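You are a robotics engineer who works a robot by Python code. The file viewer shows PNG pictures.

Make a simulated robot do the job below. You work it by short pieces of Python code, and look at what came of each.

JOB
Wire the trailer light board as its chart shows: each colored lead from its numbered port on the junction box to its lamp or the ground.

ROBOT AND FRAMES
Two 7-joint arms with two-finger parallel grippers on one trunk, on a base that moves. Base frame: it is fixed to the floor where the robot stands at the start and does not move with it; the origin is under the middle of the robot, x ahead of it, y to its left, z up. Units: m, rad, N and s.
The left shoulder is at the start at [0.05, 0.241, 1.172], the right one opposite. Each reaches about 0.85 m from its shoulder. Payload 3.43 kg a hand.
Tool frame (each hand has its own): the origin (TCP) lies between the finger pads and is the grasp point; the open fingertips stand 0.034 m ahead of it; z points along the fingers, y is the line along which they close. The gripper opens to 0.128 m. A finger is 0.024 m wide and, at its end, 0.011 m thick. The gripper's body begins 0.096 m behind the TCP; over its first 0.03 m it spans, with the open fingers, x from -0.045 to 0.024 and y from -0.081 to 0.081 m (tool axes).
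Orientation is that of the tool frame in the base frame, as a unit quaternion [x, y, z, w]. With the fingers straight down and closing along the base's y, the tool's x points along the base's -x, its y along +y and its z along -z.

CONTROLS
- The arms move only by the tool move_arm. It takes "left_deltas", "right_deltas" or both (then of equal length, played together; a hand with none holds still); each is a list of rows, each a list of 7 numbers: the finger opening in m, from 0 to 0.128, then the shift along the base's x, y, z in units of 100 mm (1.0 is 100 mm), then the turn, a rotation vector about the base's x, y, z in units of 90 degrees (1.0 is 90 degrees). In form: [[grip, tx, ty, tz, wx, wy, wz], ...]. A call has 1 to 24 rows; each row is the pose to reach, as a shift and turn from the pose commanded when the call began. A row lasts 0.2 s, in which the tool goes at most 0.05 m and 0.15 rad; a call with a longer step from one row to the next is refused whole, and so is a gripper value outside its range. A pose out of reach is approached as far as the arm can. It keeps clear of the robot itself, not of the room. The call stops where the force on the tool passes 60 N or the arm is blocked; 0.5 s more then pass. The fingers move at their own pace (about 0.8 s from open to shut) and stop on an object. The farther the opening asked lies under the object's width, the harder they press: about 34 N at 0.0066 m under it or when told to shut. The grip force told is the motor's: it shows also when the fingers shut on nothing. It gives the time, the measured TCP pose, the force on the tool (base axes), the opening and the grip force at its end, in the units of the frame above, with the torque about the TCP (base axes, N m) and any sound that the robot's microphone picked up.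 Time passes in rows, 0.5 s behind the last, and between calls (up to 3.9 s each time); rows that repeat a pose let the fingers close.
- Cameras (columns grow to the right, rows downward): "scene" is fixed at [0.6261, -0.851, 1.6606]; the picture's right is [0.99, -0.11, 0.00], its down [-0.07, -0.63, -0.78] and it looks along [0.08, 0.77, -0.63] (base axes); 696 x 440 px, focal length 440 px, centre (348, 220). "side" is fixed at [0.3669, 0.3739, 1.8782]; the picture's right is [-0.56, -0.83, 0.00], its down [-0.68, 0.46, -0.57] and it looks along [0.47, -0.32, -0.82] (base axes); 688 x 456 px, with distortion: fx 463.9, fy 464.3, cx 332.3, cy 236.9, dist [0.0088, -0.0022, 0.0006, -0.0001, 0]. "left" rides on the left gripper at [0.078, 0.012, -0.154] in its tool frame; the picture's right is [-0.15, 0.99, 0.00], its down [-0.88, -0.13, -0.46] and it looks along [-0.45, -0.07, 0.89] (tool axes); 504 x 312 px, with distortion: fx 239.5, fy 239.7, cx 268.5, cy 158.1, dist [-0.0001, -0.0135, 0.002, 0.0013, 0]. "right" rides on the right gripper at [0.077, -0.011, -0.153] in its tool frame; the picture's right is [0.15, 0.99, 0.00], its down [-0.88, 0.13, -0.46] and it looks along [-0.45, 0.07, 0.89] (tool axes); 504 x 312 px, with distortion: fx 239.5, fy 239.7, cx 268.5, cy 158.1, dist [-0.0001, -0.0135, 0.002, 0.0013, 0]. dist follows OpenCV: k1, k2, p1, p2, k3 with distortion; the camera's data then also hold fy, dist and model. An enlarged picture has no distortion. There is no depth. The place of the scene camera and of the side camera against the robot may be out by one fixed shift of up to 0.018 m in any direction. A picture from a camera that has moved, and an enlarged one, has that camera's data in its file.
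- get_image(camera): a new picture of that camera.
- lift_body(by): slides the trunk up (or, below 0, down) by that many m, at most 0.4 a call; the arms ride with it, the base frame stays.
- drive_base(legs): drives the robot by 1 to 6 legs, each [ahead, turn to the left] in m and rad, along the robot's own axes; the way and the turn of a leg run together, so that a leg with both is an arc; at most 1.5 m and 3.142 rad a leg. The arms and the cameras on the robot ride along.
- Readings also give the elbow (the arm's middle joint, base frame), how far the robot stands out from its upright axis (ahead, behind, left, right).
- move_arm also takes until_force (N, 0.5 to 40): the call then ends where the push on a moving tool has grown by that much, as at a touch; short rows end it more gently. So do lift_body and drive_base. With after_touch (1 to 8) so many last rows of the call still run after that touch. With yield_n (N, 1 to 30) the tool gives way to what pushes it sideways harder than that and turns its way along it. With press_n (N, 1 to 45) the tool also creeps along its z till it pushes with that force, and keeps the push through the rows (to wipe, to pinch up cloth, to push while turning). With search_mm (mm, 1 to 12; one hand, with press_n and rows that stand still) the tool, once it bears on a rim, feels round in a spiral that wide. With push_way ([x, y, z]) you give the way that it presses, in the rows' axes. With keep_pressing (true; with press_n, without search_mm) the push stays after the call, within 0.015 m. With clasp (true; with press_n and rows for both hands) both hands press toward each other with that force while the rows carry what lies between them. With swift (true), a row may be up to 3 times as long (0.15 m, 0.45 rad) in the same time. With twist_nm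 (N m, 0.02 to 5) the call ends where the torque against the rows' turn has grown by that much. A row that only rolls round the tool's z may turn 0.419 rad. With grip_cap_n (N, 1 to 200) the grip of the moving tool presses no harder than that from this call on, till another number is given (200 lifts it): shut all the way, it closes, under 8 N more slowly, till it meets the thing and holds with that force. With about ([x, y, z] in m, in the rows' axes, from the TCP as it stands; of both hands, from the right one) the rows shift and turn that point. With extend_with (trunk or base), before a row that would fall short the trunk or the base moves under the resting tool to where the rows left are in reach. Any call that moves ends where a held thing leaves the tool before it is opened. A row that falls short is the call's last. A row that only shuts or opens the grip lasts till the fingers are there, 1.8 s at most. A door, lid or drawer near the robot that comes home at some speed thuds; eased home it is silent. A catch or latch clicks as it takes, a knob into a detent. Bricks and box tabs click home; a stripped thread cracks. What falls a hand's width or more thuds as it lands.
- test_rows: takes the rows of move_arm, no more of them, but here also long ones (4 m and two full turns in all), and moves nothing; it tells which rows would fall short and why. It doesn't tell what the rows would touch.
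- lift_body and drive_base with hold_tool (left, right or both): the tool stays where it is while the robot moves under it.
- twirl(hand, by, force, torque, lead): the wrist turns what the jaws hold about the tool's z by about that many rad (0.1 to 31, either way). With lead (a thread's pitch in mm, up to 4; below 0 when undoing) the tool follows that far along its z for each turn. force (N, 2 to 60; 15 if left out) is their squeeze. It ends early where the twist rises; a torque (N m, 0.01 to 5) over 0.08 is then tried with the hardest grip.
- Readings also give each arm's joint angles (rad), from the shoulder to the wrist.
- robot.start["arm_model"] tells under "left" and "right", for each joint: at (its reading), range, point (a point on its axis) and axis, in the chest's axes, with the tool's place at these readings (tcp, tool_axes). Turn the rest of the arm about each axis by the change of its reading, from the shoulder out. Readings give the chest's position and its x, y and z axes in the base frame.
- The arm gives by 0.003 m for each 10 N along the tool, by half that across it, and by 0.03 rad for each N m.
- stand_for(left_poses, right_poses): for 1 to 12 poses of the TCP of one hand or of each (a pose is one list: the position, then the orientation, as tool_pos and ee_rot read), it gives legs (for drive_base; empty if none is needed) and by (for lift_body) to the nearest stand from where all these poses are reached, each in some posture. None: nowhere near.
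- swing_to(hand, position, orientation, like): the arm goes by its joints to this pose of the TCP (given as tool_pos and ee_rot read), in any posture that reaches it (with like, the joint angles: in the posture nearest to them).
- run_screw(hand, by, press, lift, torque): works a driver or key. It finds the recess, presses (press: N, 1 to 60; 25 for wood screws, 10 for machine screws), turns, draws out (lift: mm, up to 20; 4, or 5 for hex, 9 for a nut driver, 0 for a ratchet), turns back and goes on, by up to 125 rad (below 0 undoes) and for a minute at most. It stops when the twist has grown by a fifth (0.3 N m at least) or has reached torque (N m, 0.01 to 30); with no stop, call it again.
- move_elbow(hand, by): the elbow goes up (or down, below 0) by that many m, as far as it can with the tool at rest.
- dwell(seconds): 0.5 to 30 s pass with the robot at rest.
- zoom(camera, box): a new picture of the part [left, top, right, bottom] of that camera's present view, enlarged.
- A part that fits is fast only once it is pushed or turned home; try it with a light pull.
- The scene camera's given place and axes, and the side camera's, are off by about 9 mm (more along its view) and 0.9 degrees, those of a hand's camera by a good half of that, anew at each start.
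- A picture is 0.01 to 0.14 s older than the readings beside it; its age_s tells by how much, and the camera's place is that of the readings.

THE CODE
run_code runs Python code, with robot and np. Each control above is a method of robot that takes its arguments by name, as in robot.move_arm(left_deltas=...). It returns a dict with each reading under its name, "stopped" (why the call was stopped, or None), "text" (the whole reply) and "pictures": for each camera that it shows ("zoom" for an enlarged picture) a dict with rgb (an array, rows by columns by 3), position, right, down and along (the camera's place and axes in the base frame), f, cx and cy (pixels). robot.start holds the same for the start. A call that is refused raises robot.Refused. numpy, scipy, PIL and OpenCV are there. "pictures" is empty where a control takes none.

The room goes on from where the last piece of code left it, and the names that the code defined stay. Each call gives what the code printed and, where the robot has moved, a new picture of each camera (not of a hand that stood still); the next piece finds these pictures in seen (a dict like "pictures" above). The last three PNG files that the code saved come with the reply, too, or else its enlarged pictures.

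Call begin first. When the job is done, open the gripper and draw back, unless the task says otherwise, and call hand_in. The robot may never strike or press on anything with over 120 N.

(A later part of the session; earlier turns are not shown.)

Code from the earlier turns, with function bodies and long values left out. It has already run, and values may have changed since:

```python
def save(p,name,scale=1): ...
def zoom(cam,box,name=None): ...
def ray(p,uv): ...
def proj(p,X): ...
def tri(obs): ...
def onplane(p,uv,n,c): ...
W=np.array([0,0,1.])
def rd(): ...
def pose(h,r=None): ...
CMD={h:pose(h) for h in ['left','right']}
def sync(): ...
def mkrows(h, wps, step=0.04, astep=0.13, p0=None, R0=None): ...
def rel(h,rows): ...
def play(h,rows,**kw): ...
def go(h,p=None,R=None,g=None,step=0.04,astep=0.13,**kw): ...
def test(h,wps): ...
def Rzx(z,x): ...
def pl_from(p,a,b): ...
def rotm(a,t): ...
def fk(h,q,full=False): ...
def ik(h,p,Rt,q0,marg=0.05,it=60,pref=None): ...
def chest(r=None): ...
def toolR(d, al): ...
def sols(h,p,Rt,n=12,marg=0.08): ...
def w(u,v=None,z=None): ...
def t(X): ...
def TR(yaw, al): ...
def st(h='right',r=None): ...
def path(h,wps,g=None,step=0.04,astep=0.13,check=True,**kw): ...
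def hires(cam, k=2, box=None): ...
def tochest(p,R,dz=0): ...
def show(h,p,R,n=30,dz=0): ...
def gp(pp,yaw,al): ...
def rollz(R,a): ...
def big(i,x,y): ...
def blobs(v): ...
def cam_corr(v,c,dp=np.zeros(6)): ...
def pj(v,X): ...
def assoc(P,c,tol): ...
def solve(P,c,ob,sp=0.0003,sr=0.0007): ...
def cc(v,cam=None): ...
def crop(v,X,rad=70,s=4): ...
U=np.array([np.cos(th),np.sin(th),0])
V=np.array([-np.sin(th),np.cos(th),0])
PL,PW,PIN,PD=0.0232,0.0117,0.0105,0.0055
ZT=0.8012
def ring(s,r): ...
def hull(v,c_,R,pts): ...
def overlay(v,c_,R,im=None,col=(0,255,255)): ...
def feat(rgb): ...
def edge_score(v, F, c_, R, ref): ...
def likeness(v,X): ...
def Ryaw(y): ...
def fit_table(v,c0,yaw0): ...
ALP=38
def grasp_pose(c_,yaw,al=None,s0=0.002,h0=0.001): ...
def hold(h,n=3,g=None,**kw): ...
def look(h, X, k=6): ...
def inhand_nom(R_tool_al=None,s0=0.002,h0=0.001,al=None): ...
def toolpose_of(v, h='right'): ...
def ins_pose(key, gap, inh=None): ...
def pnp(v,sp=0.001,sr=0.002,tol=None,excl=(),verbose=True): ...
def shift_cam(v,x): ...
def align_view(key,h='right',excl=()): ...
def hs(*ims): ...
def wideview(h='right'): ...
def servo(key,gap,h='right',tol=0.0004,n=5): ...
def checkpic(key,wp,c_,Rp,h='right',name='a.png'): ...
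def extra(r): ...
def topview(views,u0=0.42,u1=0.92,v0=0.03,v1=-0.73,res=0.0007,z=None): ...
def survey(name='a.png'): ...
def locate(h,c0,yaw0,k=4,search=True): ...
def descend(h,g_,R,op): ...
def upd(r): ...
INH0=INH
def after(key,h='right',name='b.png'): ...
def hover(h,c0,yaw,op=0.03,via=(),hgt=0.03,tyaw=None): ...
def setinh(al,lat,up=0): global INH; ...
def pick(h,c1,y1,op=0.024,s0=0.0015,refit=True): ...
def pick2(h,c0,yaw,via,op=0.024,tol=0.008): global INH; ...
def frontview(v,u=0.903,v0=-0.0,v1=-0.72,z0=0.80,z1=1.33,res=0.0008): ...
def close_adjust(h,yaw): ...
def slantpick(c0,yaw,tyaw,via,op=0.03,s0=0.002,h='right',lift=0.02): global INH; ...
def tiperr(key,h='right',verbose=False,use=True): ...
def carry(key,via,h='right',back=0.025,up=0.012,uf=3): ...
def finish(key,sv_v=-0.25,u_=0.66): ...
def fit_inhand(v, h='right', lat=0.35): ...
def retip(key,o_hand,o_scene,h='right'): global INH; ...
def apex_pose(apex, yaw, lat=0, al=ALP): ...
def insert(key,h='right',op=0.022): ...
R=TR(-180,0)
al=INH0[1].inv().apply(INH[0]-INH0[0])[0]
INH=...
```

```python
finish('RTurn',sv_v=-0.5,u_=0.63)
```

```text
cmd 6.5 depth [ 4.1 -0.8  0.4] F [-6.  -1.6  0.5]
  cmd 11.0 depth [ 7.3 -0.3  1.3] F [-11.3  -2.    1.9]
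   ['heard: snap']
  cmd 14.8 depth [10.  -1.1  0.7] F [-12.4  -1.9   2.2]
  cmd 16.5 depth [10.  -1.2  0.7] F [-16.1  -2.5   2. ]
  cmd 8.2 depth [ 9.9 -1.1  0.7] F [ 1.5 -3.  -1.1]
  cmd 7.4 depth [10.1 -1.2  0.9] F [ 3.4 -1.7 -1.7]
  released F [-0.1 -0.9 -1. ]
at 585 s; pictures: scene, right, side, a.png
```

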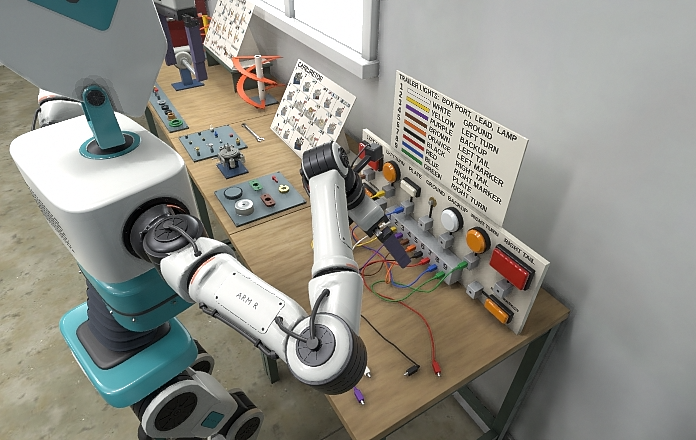

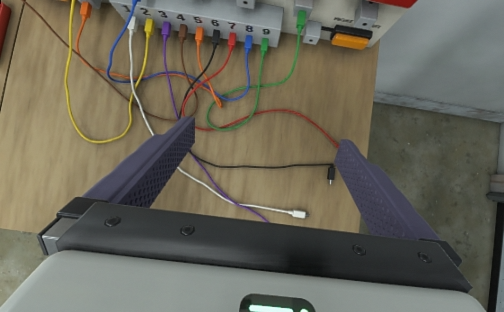

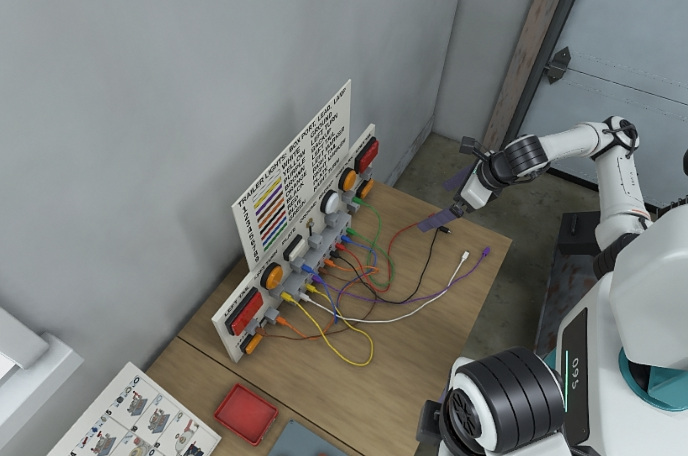

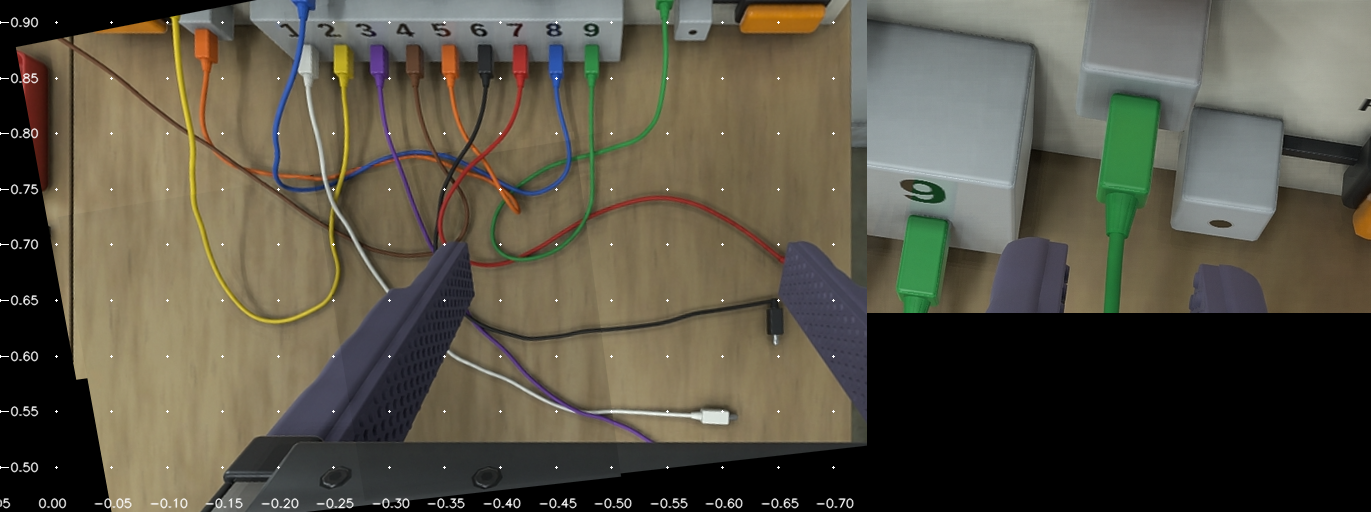

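```python
st()
slantpick(w(0.679,-0.672,ZT+PW/2),-113,-108,[(w(0.67,-0.56,0.98),TR(-50,ALP))],op=0.026,s0=0.0015)
al=INH0[1].inv().apply(INH[0]-INH0[0])[0]
if -0.0022<al<0.004:
    INH=(INH[0]+INH0[1].apply([0,0,-0.0005]),INH[1])
    carry('RM',[(w(0.69,-0.62,0.885),TR(-70,ALP)),(w(0.72,-0.585,0.885),TR(-25,ALP))],back=0.035,up=0.005)
```

```text
right t=586 tcp [ 0.6303 -0.4983  1.0889] F [-0.8 -0.3 -0.6] T [-0.    0.01  0.03] w 0.1279 gf 0.0 q [1.705, 1.545, -1.25, 2.367, -1.703, 1.632, 1.035] elb [ 0.373 -0.748  1.195] zc 1.1855
  plug [ 0.6808 -0.6693  0.8071] yaw -111.8 score 0.57
right t=589 tcp [ 0.6869 -0.6497  0.8559] F [-0.4  0.5 -0.3] T [-0.02  0.04 -0.02] w 0.0264 gf 0.1 q [1.234, 1.066, -1.541, 1.438, -2.075, 1.836, 2.527] elb [ 0.491 -0.666  1.127] zc 1.1833
  touch dz -0.0024 [-0.4 -1.4  0.1]
  width 0.0109 33.9
  in hand along 1.70 (contrast 1.34)
  F [ 0.4  0.2 -0.2]
  tip [-13.91   1.72  -1.06] ang [ 0.3  0.3 -0.3] read-cmd [-2.9  0.8 -0.7] dp [-0.8  1.1 -0.9]
  tip [-4.95  0.24  0.67] ang [ 0.3  0.2 -0.2] read-cmd [-2.5  1.8  0.9] dp [-1.6  0.5  0.2]
  tip [-4.07 -0.41  0.84] ang [ 0.2  0.2 -0.3] read-cmd [-2.2  1.   1.3] dp [-1.2  2.  -0.2]
  tip [-4.08 -0.39 -0.13] ang [ 0.2  0.3 -0.3] read-cmd [-3.2  0.5  0.7] dp [-0.5  2.  -0.4]
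right t=609 tcp [ 0.8246 -0.5654  0.8693] F [ 0.3 -0.3  0.8] T [-0.01 -0.02 -0.01] w 0.0109 gf 34.5 q [1.274, 1.3, -1.62, 1.644, -2.22, 0.756, 0.929] elb [ 0.439 -0.713  1.155] zc 1.1862
pnp ['Back', 'RM', 'RTail'] rms 0.14 dp [-0.5  2.  -0.4] [ 0.3 -0.2  0.3]
at 609 s; pictures: scene, right, side, a.png, b.png
```

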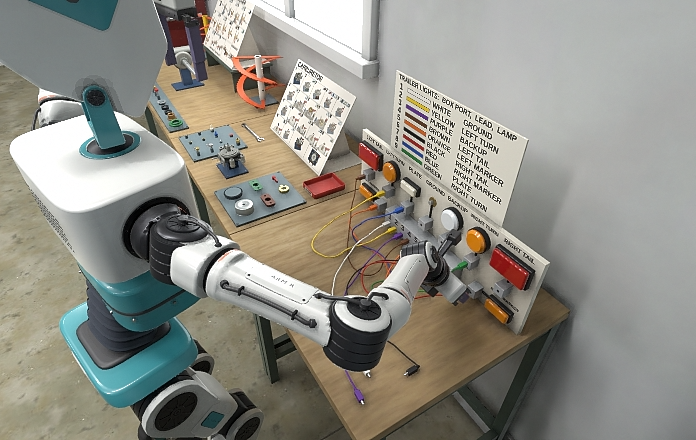

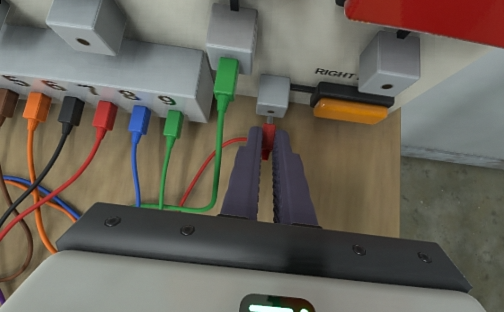

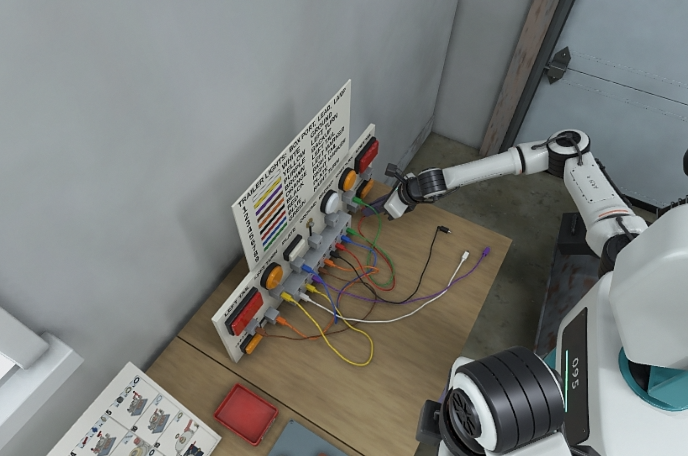

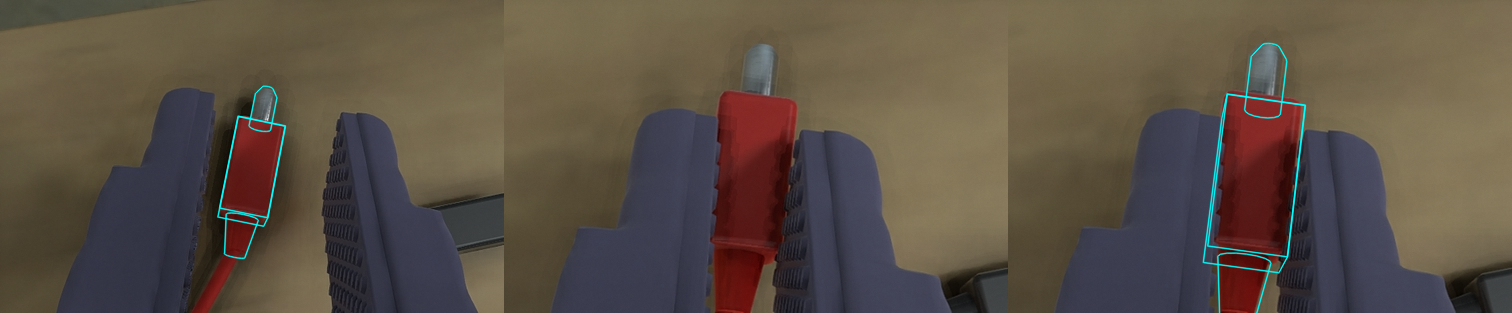

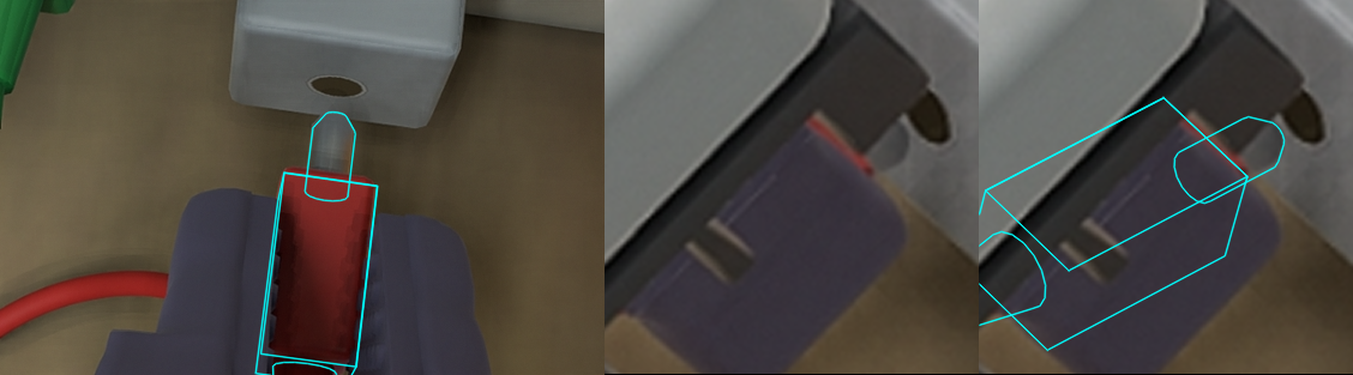

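```python
if insert('RM',op=0.019):
    v=after('RM')
    path('right',[(w(0.66,-0.50,1.0),TR(-20,25)),(w(0.63,-0.56,0.95),TR(-70,25))],g=0.10);st();sv=cc(hires('right',2,[0,0,504,235]))
    save(hs(topview(sv,u0=0.44,u1=0.88,v0=-0.3,res=0.0008),v),'a.png')
```

```text
cmd 6.5 depth [ 5.3 -2.   0.2] F [-7.8 -0.2  3.9]
   ['heard: snap']
  cmd 11.0 depth [10.6 -1.1 -0.3] F [-8.8 -0.4  3.2]
  cmd 14.8 depth [11.  -0.9  0.4] F [-12.7  -0.7   4.1]
  cmd 16.5 depth [11.1 -0.7  0.5] F [-17.9   0.6   4.6]
  cmd 7.4 depth [11.  -0.6  0.6] F [ 1.8 -1.3 -1. ]
  released F [0.  0.1 0.8]
right t=623 tcp [ 0.6283 -0.5592  0.9504] F [ 0.1  0.6 -0.4] T [-0.05  0.    0.01] w 0.0996 gf 0.1 q [1.389, 1.339, -1.456, 2.155, -1.977, 1.822, 2.255] elb [ 0.433 -0.721  1.173] zc 1.1873
at 623 s; pictures: scene, right, side, a.png
```

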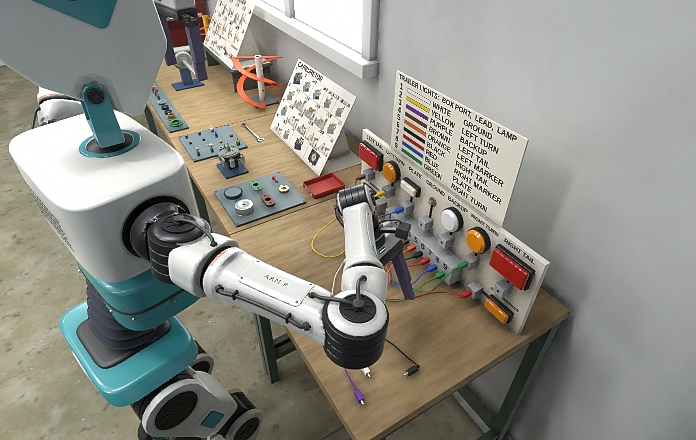

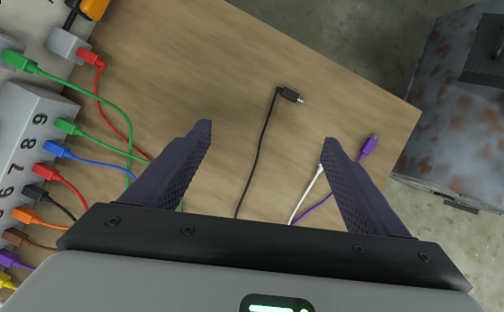

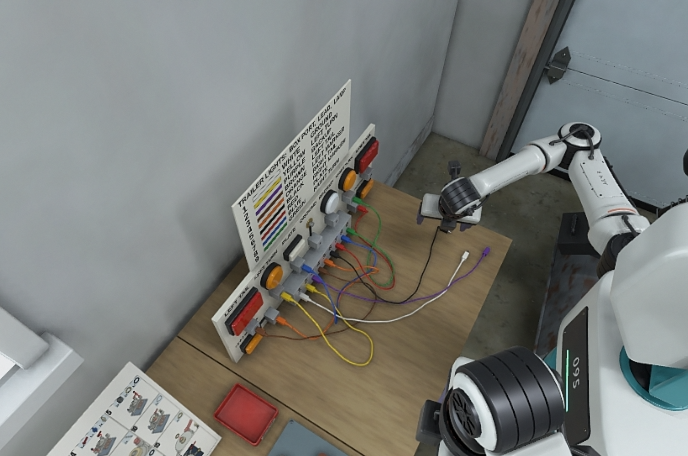

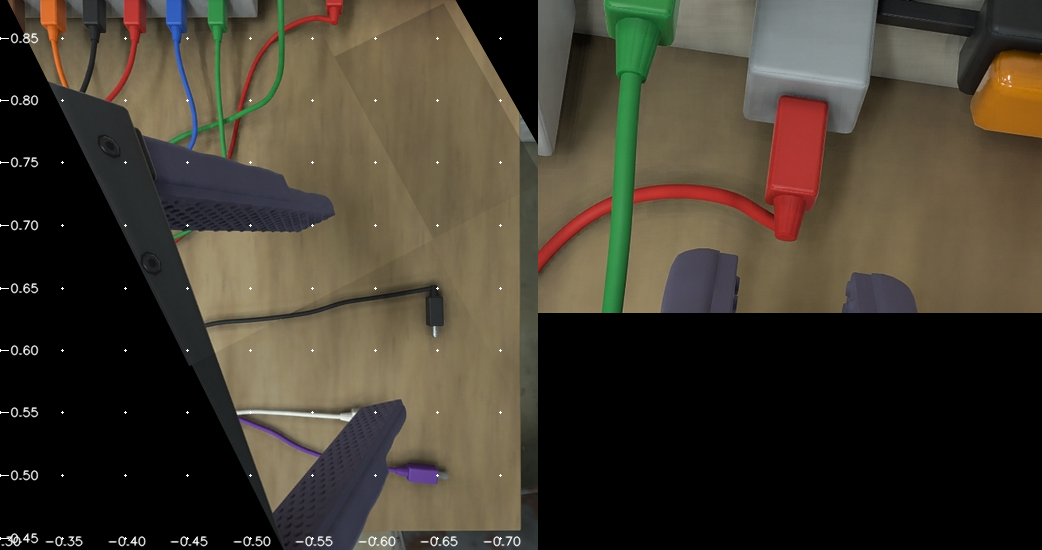

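```python
c0=w(0.631,-0.648,ZT+PW/2)
def vpose(c_,yaw,hh=0.0015): return np.r_[c_[:2],ZT+0.034+hh],TR(yaw,0)
g_,R=vpose(c0-U*0.003,0)
path('right',[(w(0.64,-0.6,0.94),TR(-20,12)),(g_+W*0.04,R)],g=0.03);st()
v=look('right',c0,4);c1,y1,sc_=fit_table(v,c0,180);print(t(c1),y1,sc_);save(overlay(v,c1,Ryaw(np.radians(y1))),'a.png')
```

```text
right t=626 tcp [ 0.6264 -0.6475  0.8778] F [0.  0.3 1. ] T [-0.04 -0.01 -0.02] w 0.0304 gf 0.0 q [1.241, 1.613, -1.492, 1.787, -1.607, 1.326, 0.433] elb [ 0.355 -0.75   1.184] zc 1.1874
[ 0.6289 -0.6478  0.8071] 182.30147496906739 0.20297077298164368
at 626 s; pictures: scene, right, side, a.png
```

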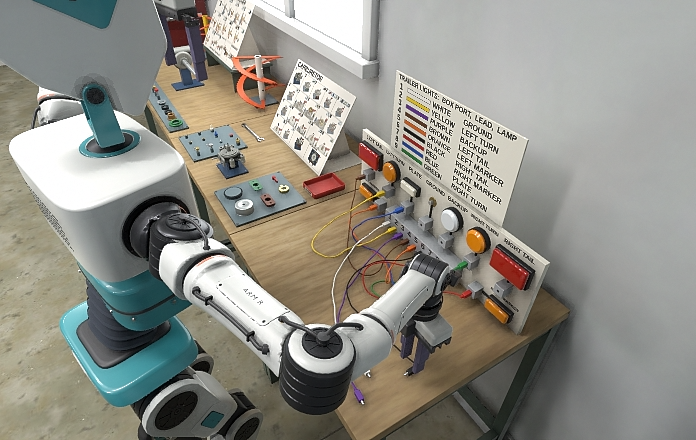

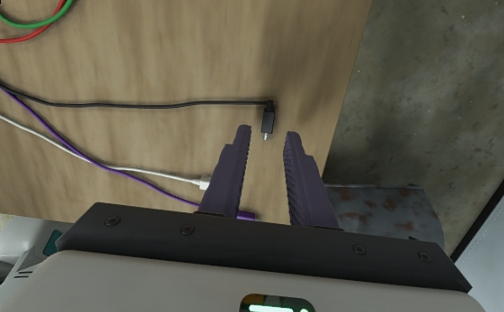

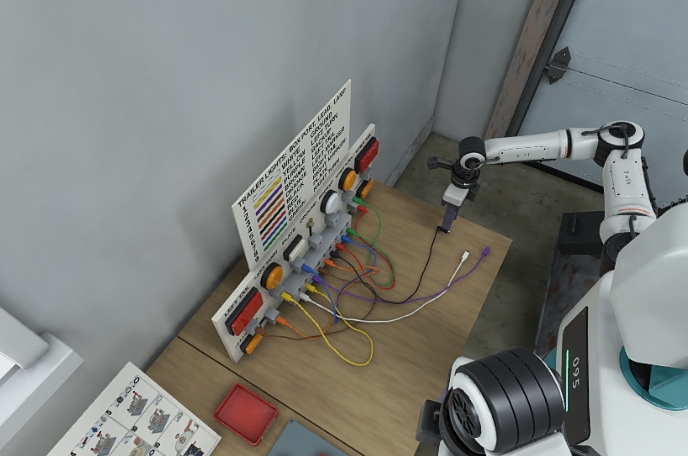

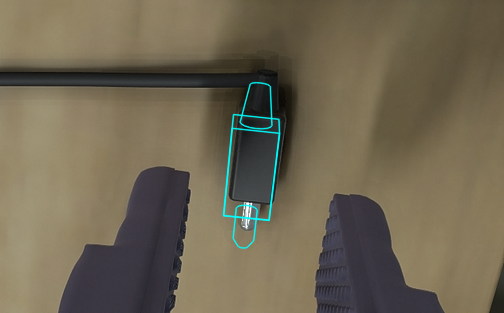

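```python
g_,R=vpose(w(0.629,-0.6485,0),0)
r=path('right',[(g_+W*0.005,R)],g=0.024,step=0.01,until_force=4)
r=go('right',g_-W*0.005,step=0.0015,until_force=2.5);print('dz',pose('right')[0][2]-g_[2])
zz=pose('right')[0][2]+0.001
go('right',np.r_[g_[:2],zz],R);hold('right',5,g=0.0);st()
assert 0.0095<rd()['right_grip_width']<0.0125
g2=w(0.675,-0.665,zz);R2=TR(90,0)
path('right',[(np.r_[g_[:2],zz+0.008],R),(g2+W*0.008,R2)],step=0.01,astep=0.1)
go('right',g2,step=0.004,until_force=3);hold('right',3,g=0.03)
go('right',CMD['right'][0]+W*0.06,step=0.015);st()
c0=w(0.675,-0.6615,ZT+PW/2)
g_,R=grasp_pose(c0,-90)
path('right',[(w(0.675,-0.64,0.92),TR(0,10)),(g_+W*0.08,R),(g_+W*0.025,R)],g=0.03);st()
v=look('right',c0,5);save(hs(v,overlay(v,c0,Ryaw(np.radians(-90)))),'a.png')
```

```text
dz -0.0027000000000000357
right t=632 tcp [ 0.6278 -0.6487  0.8347] F [ 0.3 -0.1  0.2] T [ 0.03 -0.01 -0.02] w 0.0107 gf 34.2 q [1.166, 1.573, -1.541, 1.747, -1.642, 1.199, 0.445] elb [ 0.365 -0.75   1.181] zc 1.1873
right t=639 tcp [ 0.674  -0.6634  0.8951] F [ 0.2  0.1 -0.1] T [ 0.    0.   -0.03] w 0.0298 gf 0.0 q [1.206, 1.497, -1.358, 1.573, -1.592, 1.421, -1.236] elb [ 0.39  -0.742  1.177] zc 1.1873
Traceback (most recent call last):
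  File "code94", line 13, in <module>
    path('right',[(w(0.675,-0.64,0.92),TR(0,10)),(g_+W*0.08,R),(g_+W*0.025,R)],g=0.03);st()
    ~~~~^^^^^^^^^^^^^^^^^^^^^^^^^^^^^^^^^^^^^^^^^^^^^^^^^^^^^^^^^^^^^^^^^^^^^^^^^^^^^^
  File "code23", line 6, in path
    if 'every row' not in s: raise RuntimeError(s)
                             ^^^^^^^^^^^^^^^^^^^^^
RuntimeError: right hand would fall short: row 2, 3 (row 2: joint 7 at its end (1 is at the shoulder); short by 0.002 m and 1.047 rad; another posture of the arm reaches the last pose; with extend_with the robot looks for a place from which the rows are in reach)
at 639 s; pictures: scene, right, side
```

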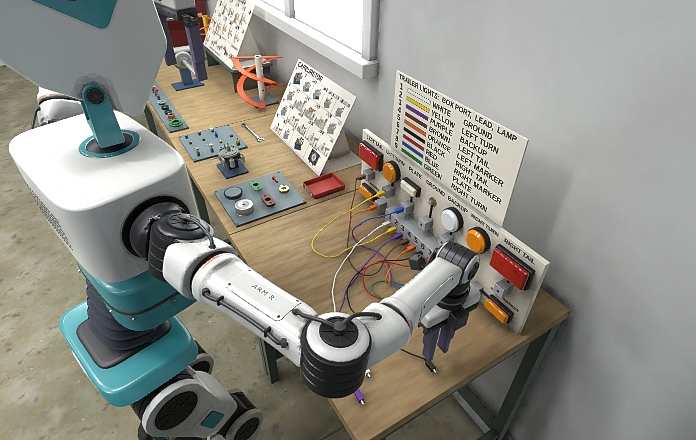

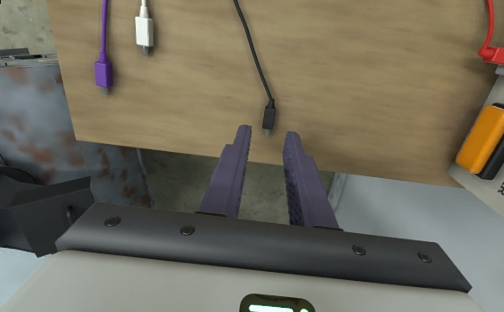

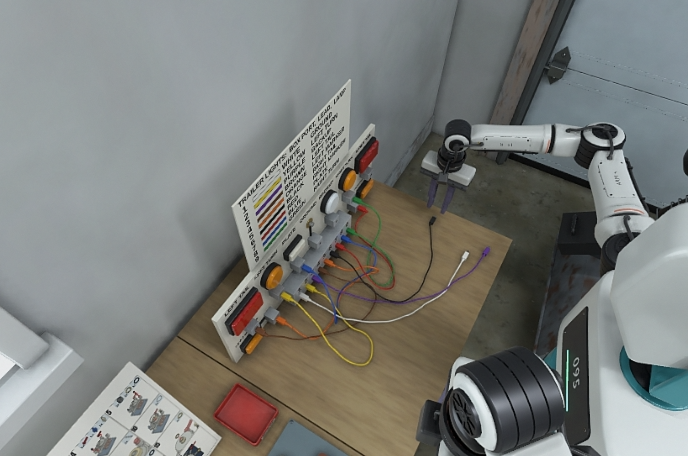

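```python
path('right',[(w(0.675,-0.64,0.92),TR(0,10))],g=0.03)
path('right',[(g_+W*0.08,R),(g_+W*0.025,R)]);st()
v=look('right',c0,5);save(hs(v,overlay(v,c0,Ryaw(np.radians(-90)))),'a.png')
```

```text
right t=646 tcp [ 0.6754 -0.64    0.861 ] F [-0.   0.4 -0.5] T [0.01 0.   0.01] w 0.0298 gf 0.1 q [1.021, 1.157, -1.325, 1.705, -2.279, 1.829, 2.37] elb [ 0.459 -0.689  1.119] zc 1.1895
at 646 s; pictures: scene, right, side, a.png
```

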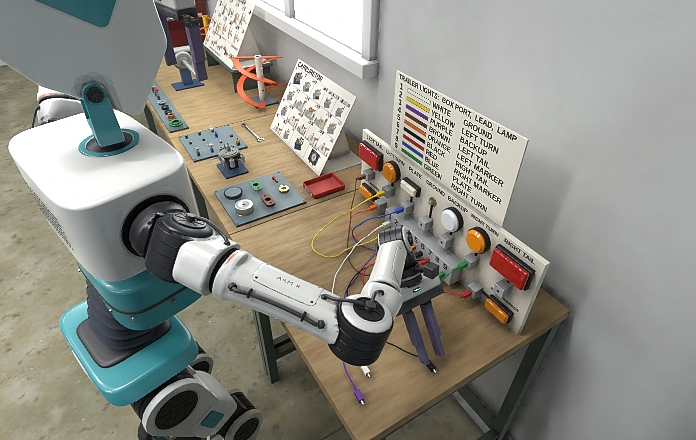

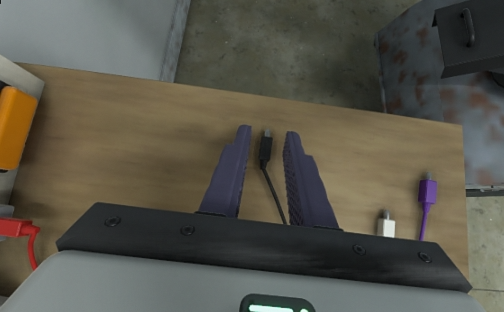

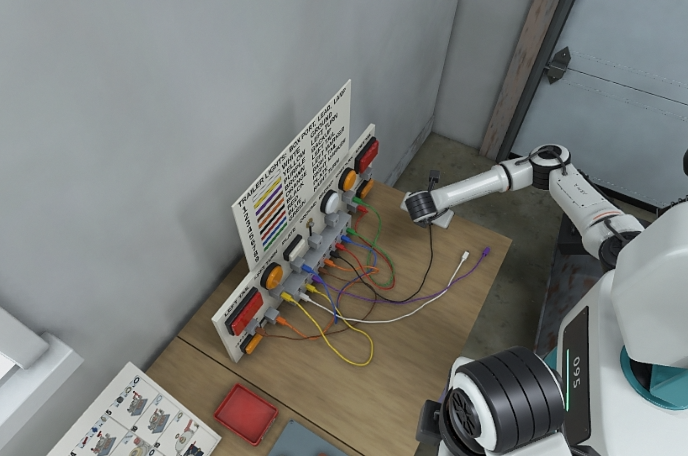

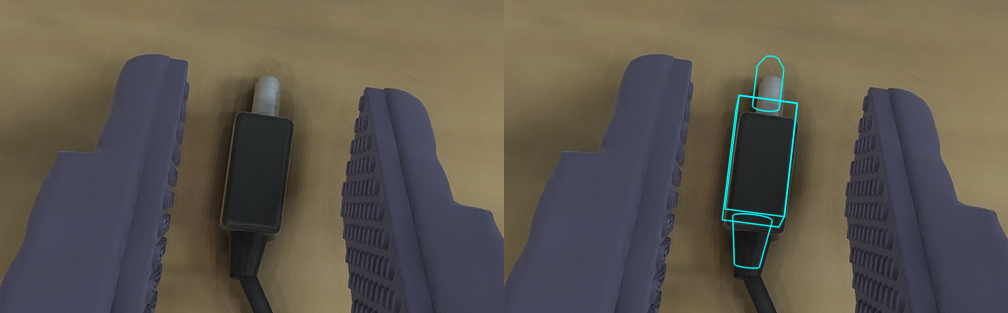

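```python
c1=c0+V*0.0032+U*0.0002
g_,R=grasp_pose(c1,-89.5,s0=0.0013)
dz=descend('right',g_,R,0.024);assert -0.0045<dz<0.0005
go('right',np.r_[g_[:2],pose('right')[0][2]+0.001],R);hold('right',5,g=0.0);print(rd()['right_grip_width'])
go('right',CMD['right'][0]+W*0.02,step=0.01)
p,R=pose('right');v=look('right',p+R.apply(INH0[0]+INH0[1].apply([0.004,0,0])),6)
save(hs(v,fit_inhand(v)),'a.png')
al=INH0[1].inv().apply(INH[0]-INH0[0])[0]
if -0.0022<al<0.004:
    INH=(INH[0]+INH0[1].apply([0,0,-0.0005]),INH[1])
    carry('RTail',[(w(0.70,-0.62,0.91),TR(-65,ALP)),(w(0.74,-0.625,0.945),TR(-25,ALP))])
```

```text
touch dz -0.0024 [-0.1  0.3  0.3]
0.0105
  in hand along 2.10 (contrast 0.61)
  F [-0.3  0.1 -0.4]
  tip [-12.65   1.55  -0.58] ang [0.4 0.2 0.1] read-cmd [-0.7  1.2 -0.7] dp [-2.   1.6 -0.2]
  tip [-4.41  0.28 -1.17] ang [0.4 0.2 0.1] read-cmd [-0.6  0.2  0.3] dp [-1.9  0.8 -0.3]
  tip [-4.51  0.25 -0.09] ang [0.3 0.2 0. ] read-cmd [-0.8  0.3 -1. ] dp [-1.8  0.5 -0.3]
right t=664 tcp [ 0.8247 -0.635   0.9416] F [-0.9 -0.5 -0.3] T [-0.03 -0.01 -0.02] w 0.0105 gf 33.8 q [1.08, 1.445, -1.216, 1.606, -1.957, 0.846, 0.548] elb [ 0.398 -0.735  1.169] zc 1.1895
pnp ['RTail'] rms 0.05 dp [-1.8  0.5 -0.3] [ 0.   0.4 -0. ]
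at 664 s; pictures: scene, right, side, a.png, b.png
```

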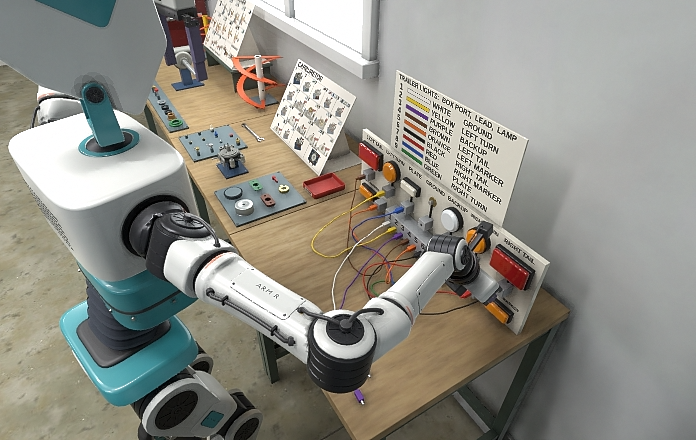

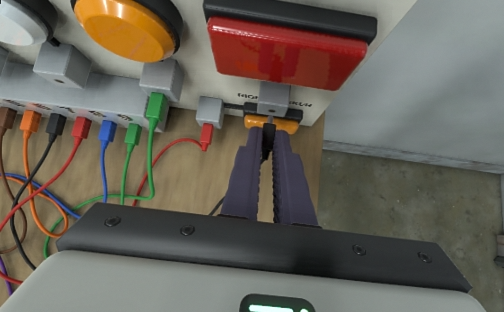

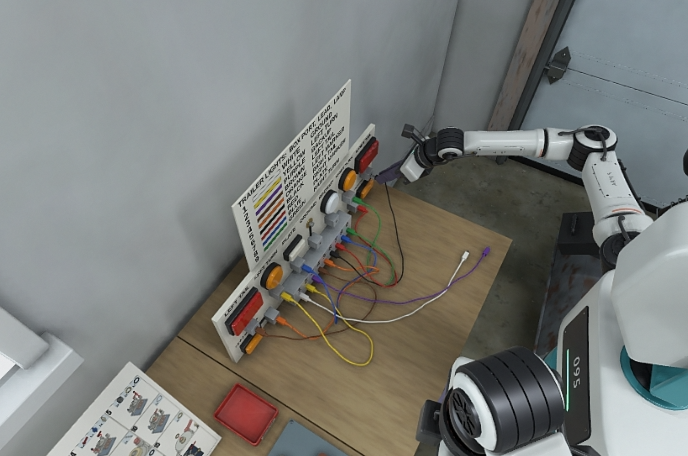

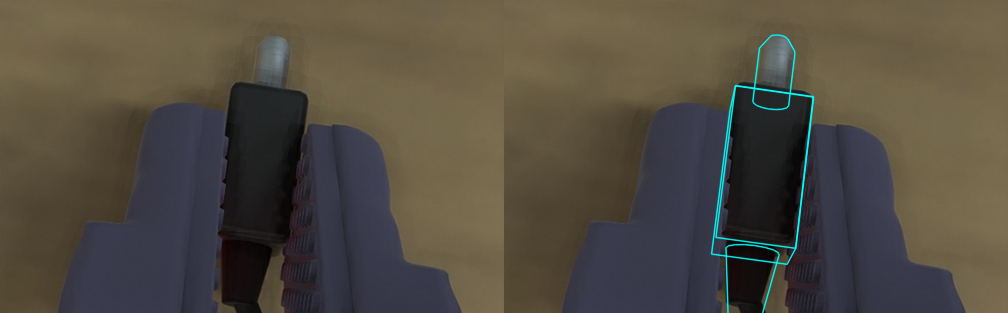

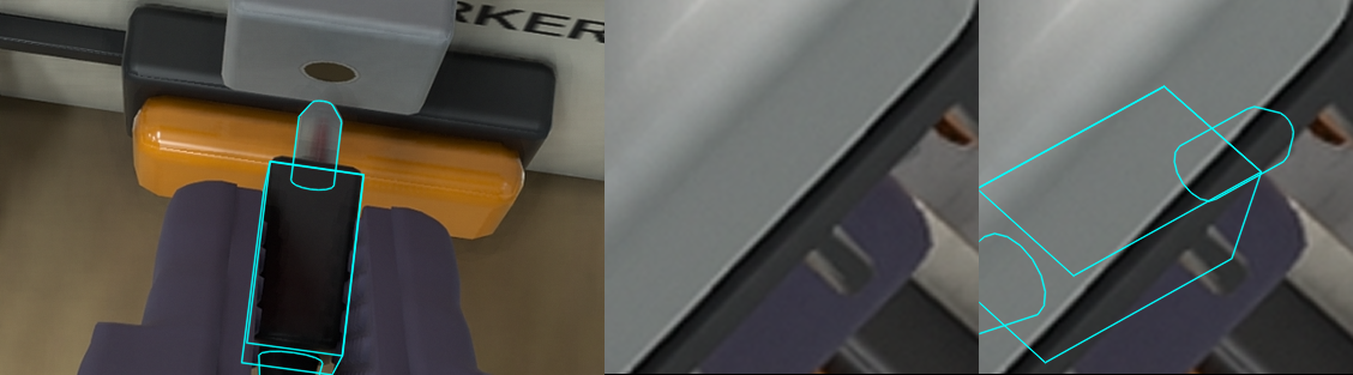

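```python
if insert('RTail'):
    v=after('RTail')
    path('right',[(w(0.68,-0.52,1.02),TR(-10,35)),(w(0.56,-0.54,0.96),TR(-80,32))],g=0.10);st();sv=cc(hires('right',2,[0,0,504,235]))
    save(hs(topview(sv,u0=0.44,u1=0.88,v0=-0.3,res=0.0008),v),'a.png')
```

```text
cmd 6.5 depth [ 5.5 -2.6  1.2] F [-6.   0.4 -1.3]
   ['heard: snap']
  cmd 11.0 depth [10.1 -1.4  0. ] F [-8.4 -1.3 -2. ]
  cmd 14.8 depth [11.1 -2.5  1.3] F [-10.4  -1.4  -0.6]
  cmd 16.5 depth [11.1 -2.4  1.3] F [-17.   -0.3   0.3]
  cmd 7.7 depth [11.5 -1.3 -1.1] F [ 3.5 -2.8 -2.4]
  released F [-0.5 -0.2  0.4]
right t=678 tcp [ 0.5603 -0.5382  0.9613] F [-0.9 -0.1  0.3] T [ 0.02 -0.03 -0.01] w 0.0998 gf 0.0 q [1.513, 1.258, -1.63, 2.354, -1.892, 2.009, 2.71] elb [ 0.452 -0.705  1.185] zc 1.1924
at 678 s; pictures: scene, right, side, a.png
```

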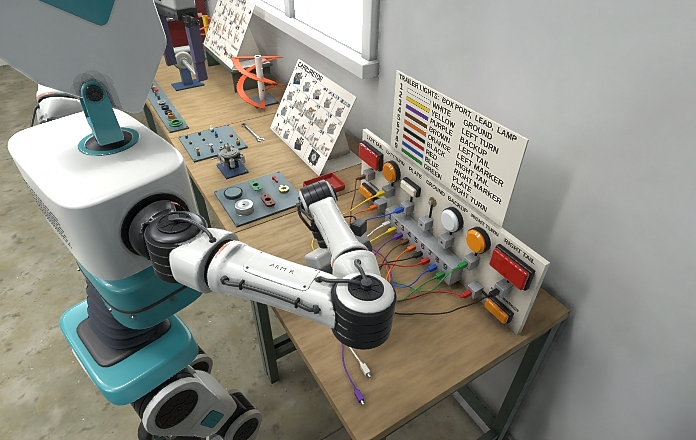

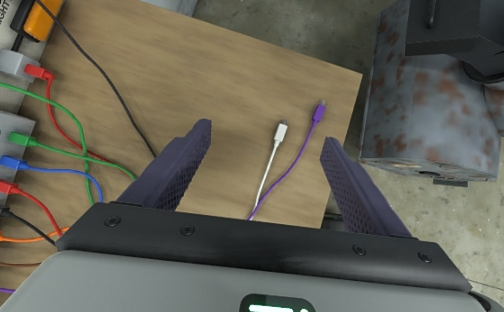

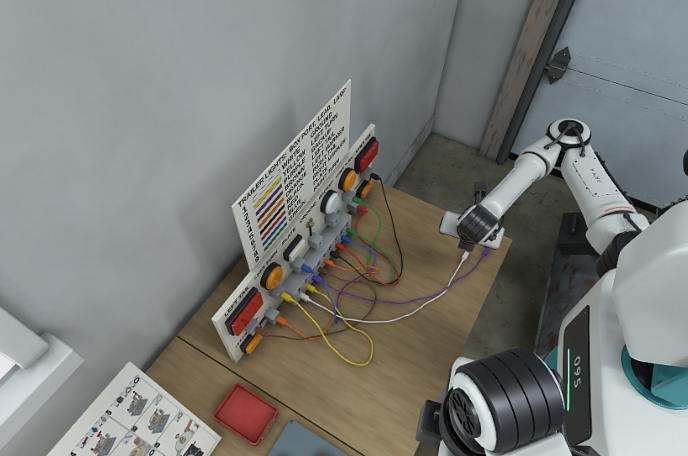

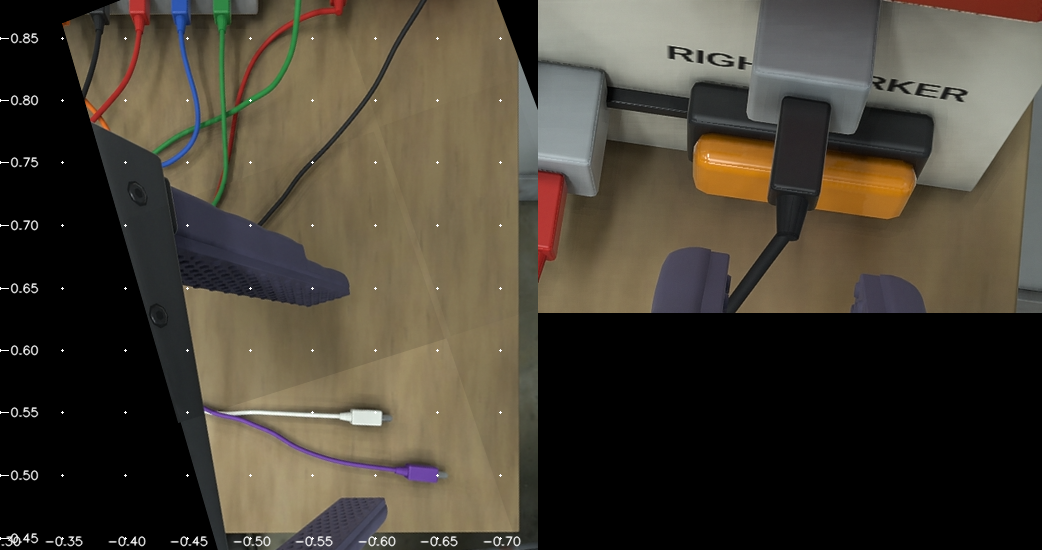

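```python
slantpick(w(0.501,-0.638,ZT+PW/2),-95,-93,[],op=0.026,s0=0.002)
al=INH0[1].inv().apply(INH[0]-INH0[0])[0]
if -0.0022<al<0.004:
    INH=(INH[0]+INH0[1].apply([0,0,-0.0005]),INH[1])
    carry('Back',[(w(0.58,-0.57,0.90),TR(-70,ALP)),(w(0.68,-0.49,0.95),TR(-30,ALP))])
```

```text
plug [ 0.4997 -0.6376  0.8071] yaw -96.2 score 0.71
right t=680 tcp [ 0.5018 -0.6164  0.859 ] F [ 0.4  0.6 -0.4] T [-0.02 -0.02  0.  ] w 0.0255 gf 0.0 q [1.216, 1.403, -1.81, 2.323, -2.206, 1.834, 2.901] elb [ 0.408 -0.73   1.163] zc 1.1924
  touch dz -0.0024 [ 0.3  0.1 -0.2]
  width 0.011 34.0
  in hand along -1.40 (contrast 0.85)
  F [ 0.2  0.6 -0.1]
  tip [-9.44 -0.42 -1.05] ang [ 0.   0.1 -0.5] read-cmd [ 0.  -0.1 -0.2] dp [-0.9  0.2 -0.2]
  tip [-4.24  0.33  0.36] ang [ 0.1  0.  -0.5] read-cmd [ 1.2  0.5 -0.7] dp [-1.5 -0.3  0.2]
right t=706 tcp [ 0.8272 -0.4412  0.941 ] F [ 0.3 -0.1 -0.8] T [ 0.01 -0.    0.03] w 0.011 gf 33.7 q [1.494, 1.08, -1.688, 1.77, -2.257, 1.065, 1.171] elb [ 0.497 -0.668  1.18 ] zc 1.196
pnp ['Gnd', 'Back'] rms 0.16 dp [-1.5 -0.3  0.2] [ 0.   0.3 -0.3]
at 706 s; pictures: scene, right, side, a.png, b.png
```

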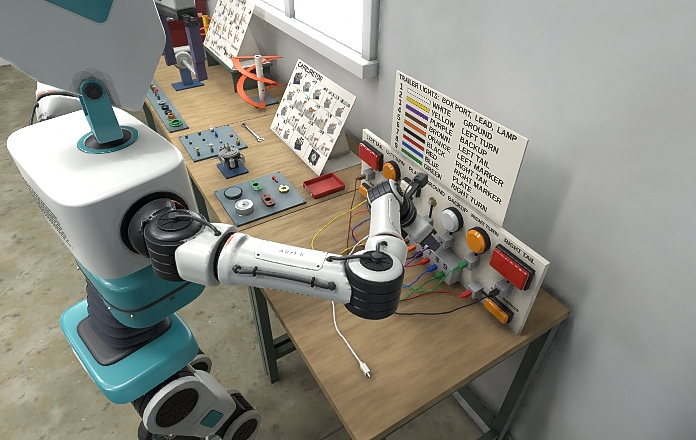

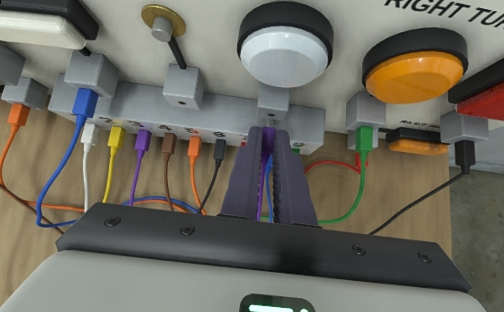

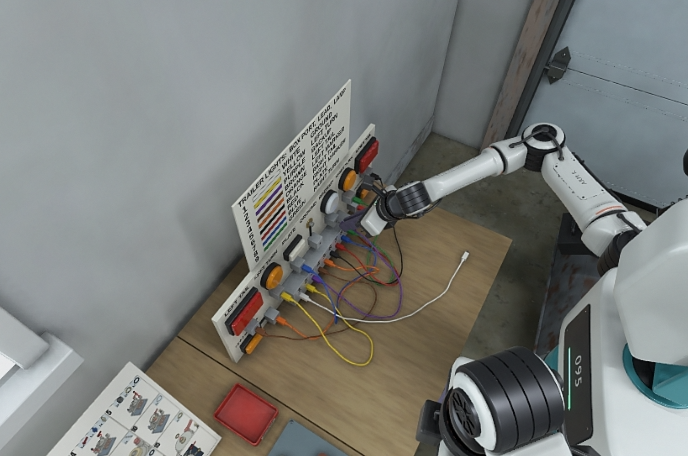

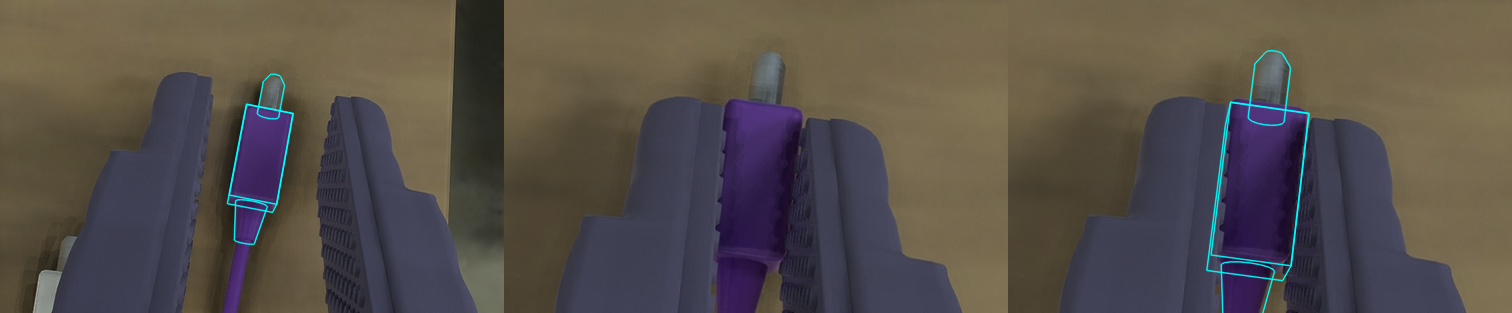

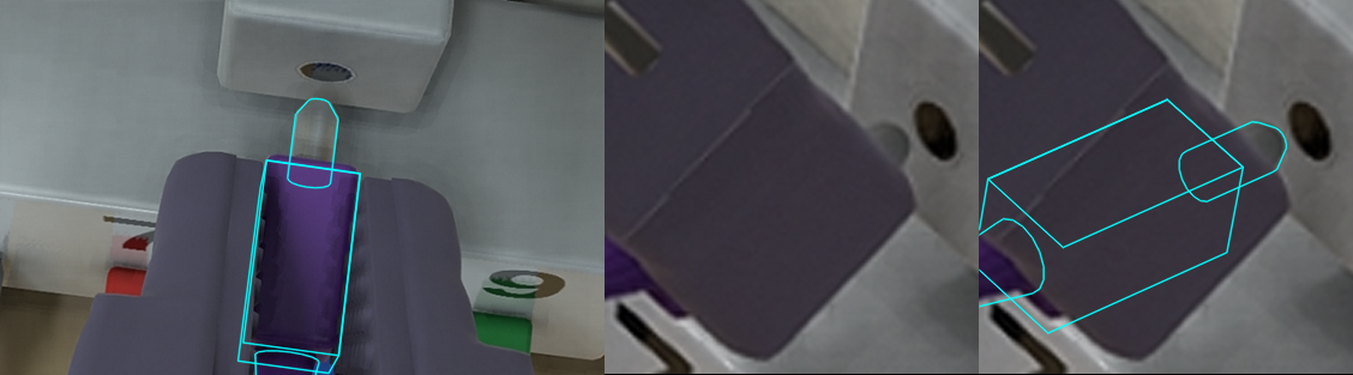

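```python
if insert('Back'):
    v0=after('Back');save(v0,'c.png')
    slantpick(w(0.546,-0.593,ZT+PW/2),-93,-91,[(w(0.68,-0.47,1.02),TR(-10,ALP)),(w(0.60,-0.54,0.97),TR(-60,ALP))],op=0.026,s0=0.001)
    al=INH0[1].inv().apply(INH[0]-INH0[0])[0]
    if -0.0022<al<0.004:
        INH=(INH[0]+INH0[1].apply([0,0,-0.0005]),INH[1])
        carry('Gnd',[(w(0.55,-0.50,0.90),TR(-75,ALP)),(w(0.59,-0.39,0.96),TR(-35,ALP)),(w(0.68,-0.36,0.98),TR(-5,ALP))])
```

```text
cmd 6.5 depth [ 3.9 -0.2  0.6] F [-6.3 -1.  -1.1]
  cmd 11.0 depth [ 6.7 -0.8  0.3] F [-10.6  -1.4   1.9]
   ['heard: snap']
  cmd 14.8 depth [8.6 0.6 0.5] F [-9.3 -2.   0.9]
  cmd 16.5 depth [8.7 0.5 0.5] F [-15.    0.6  -0.3]
  cmd 8.6 depth [8.6 0.5 0.5] F [ 3.2 -0.2 -3.4]
  released F [0.3 0.2 0.5]
  plug [ 0.5453 -0.5919  0.8071] yaw -92.0 score 0.73
right t=720 tcp [ 0.5472 -0.5715  0.8554] F [-0.2 -0.6 -0.6] T [-0.01 -0.02 -0.03] w 0.0259 gf 0.1 q [1.325, 1.178, -1.866, 2.171, -2.1, 1.854, 2.932] elb [ 0.466 -0.691  1.158] zc 1.1953
  touch dz -0.0021 [ 0.1 -0.3  0. ]
  width 0.0107 34.1
  in hand along 0.30 (contrast 0.49)
  F [ 0.7  0.5 -0.9]
  tip [-11.63   0.15  -0.08] ang [-0.1  0.2 -0.3] read-cmd [-0.7  0.3 -1. ] dp [-0.  -0.8  0.1]
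pnp: no holes
  tip [-1.99 -1.3   1.05] ang [-0.2  0.1 -0.3] read-cmd [ 0.3 -0.9  0.7] dp None
  tip [-5.41  0.69  0.16] ang [-0.2  0.1 -0.3] read-cmd [0.5 0.4 0.3] dp [-0.8 -0.3 -0.2]
  tip [-4.38  0.45 -1.46] ang [-0.2  0.2 -0.2] read-cmd [-0.8  0.4  1. ] dp [-1.2 -0.9 -0.3]
pnp: no holes
  tip [-2.3   2.11  0.14] ang [-0.2  0.2 -0.2] read-cmd [-0.1  0.3 -1. ] dp None
right t=751 tcp [ 0.8259 -0.3601  0.9399] F [-0.3 -0.2  0.5] T [ 0.02  0.   -0.03] w 0.0107 gf 34.4 q [1.74, 0.82, -2.014, 1.724, -2.199, 1.042, 1.426] elb [ 0.541 -0.605  1.225] zc 1.194
pnp: no holes
at 751 s; pictures: scene, right, side, c.png, a.png, b.png
```

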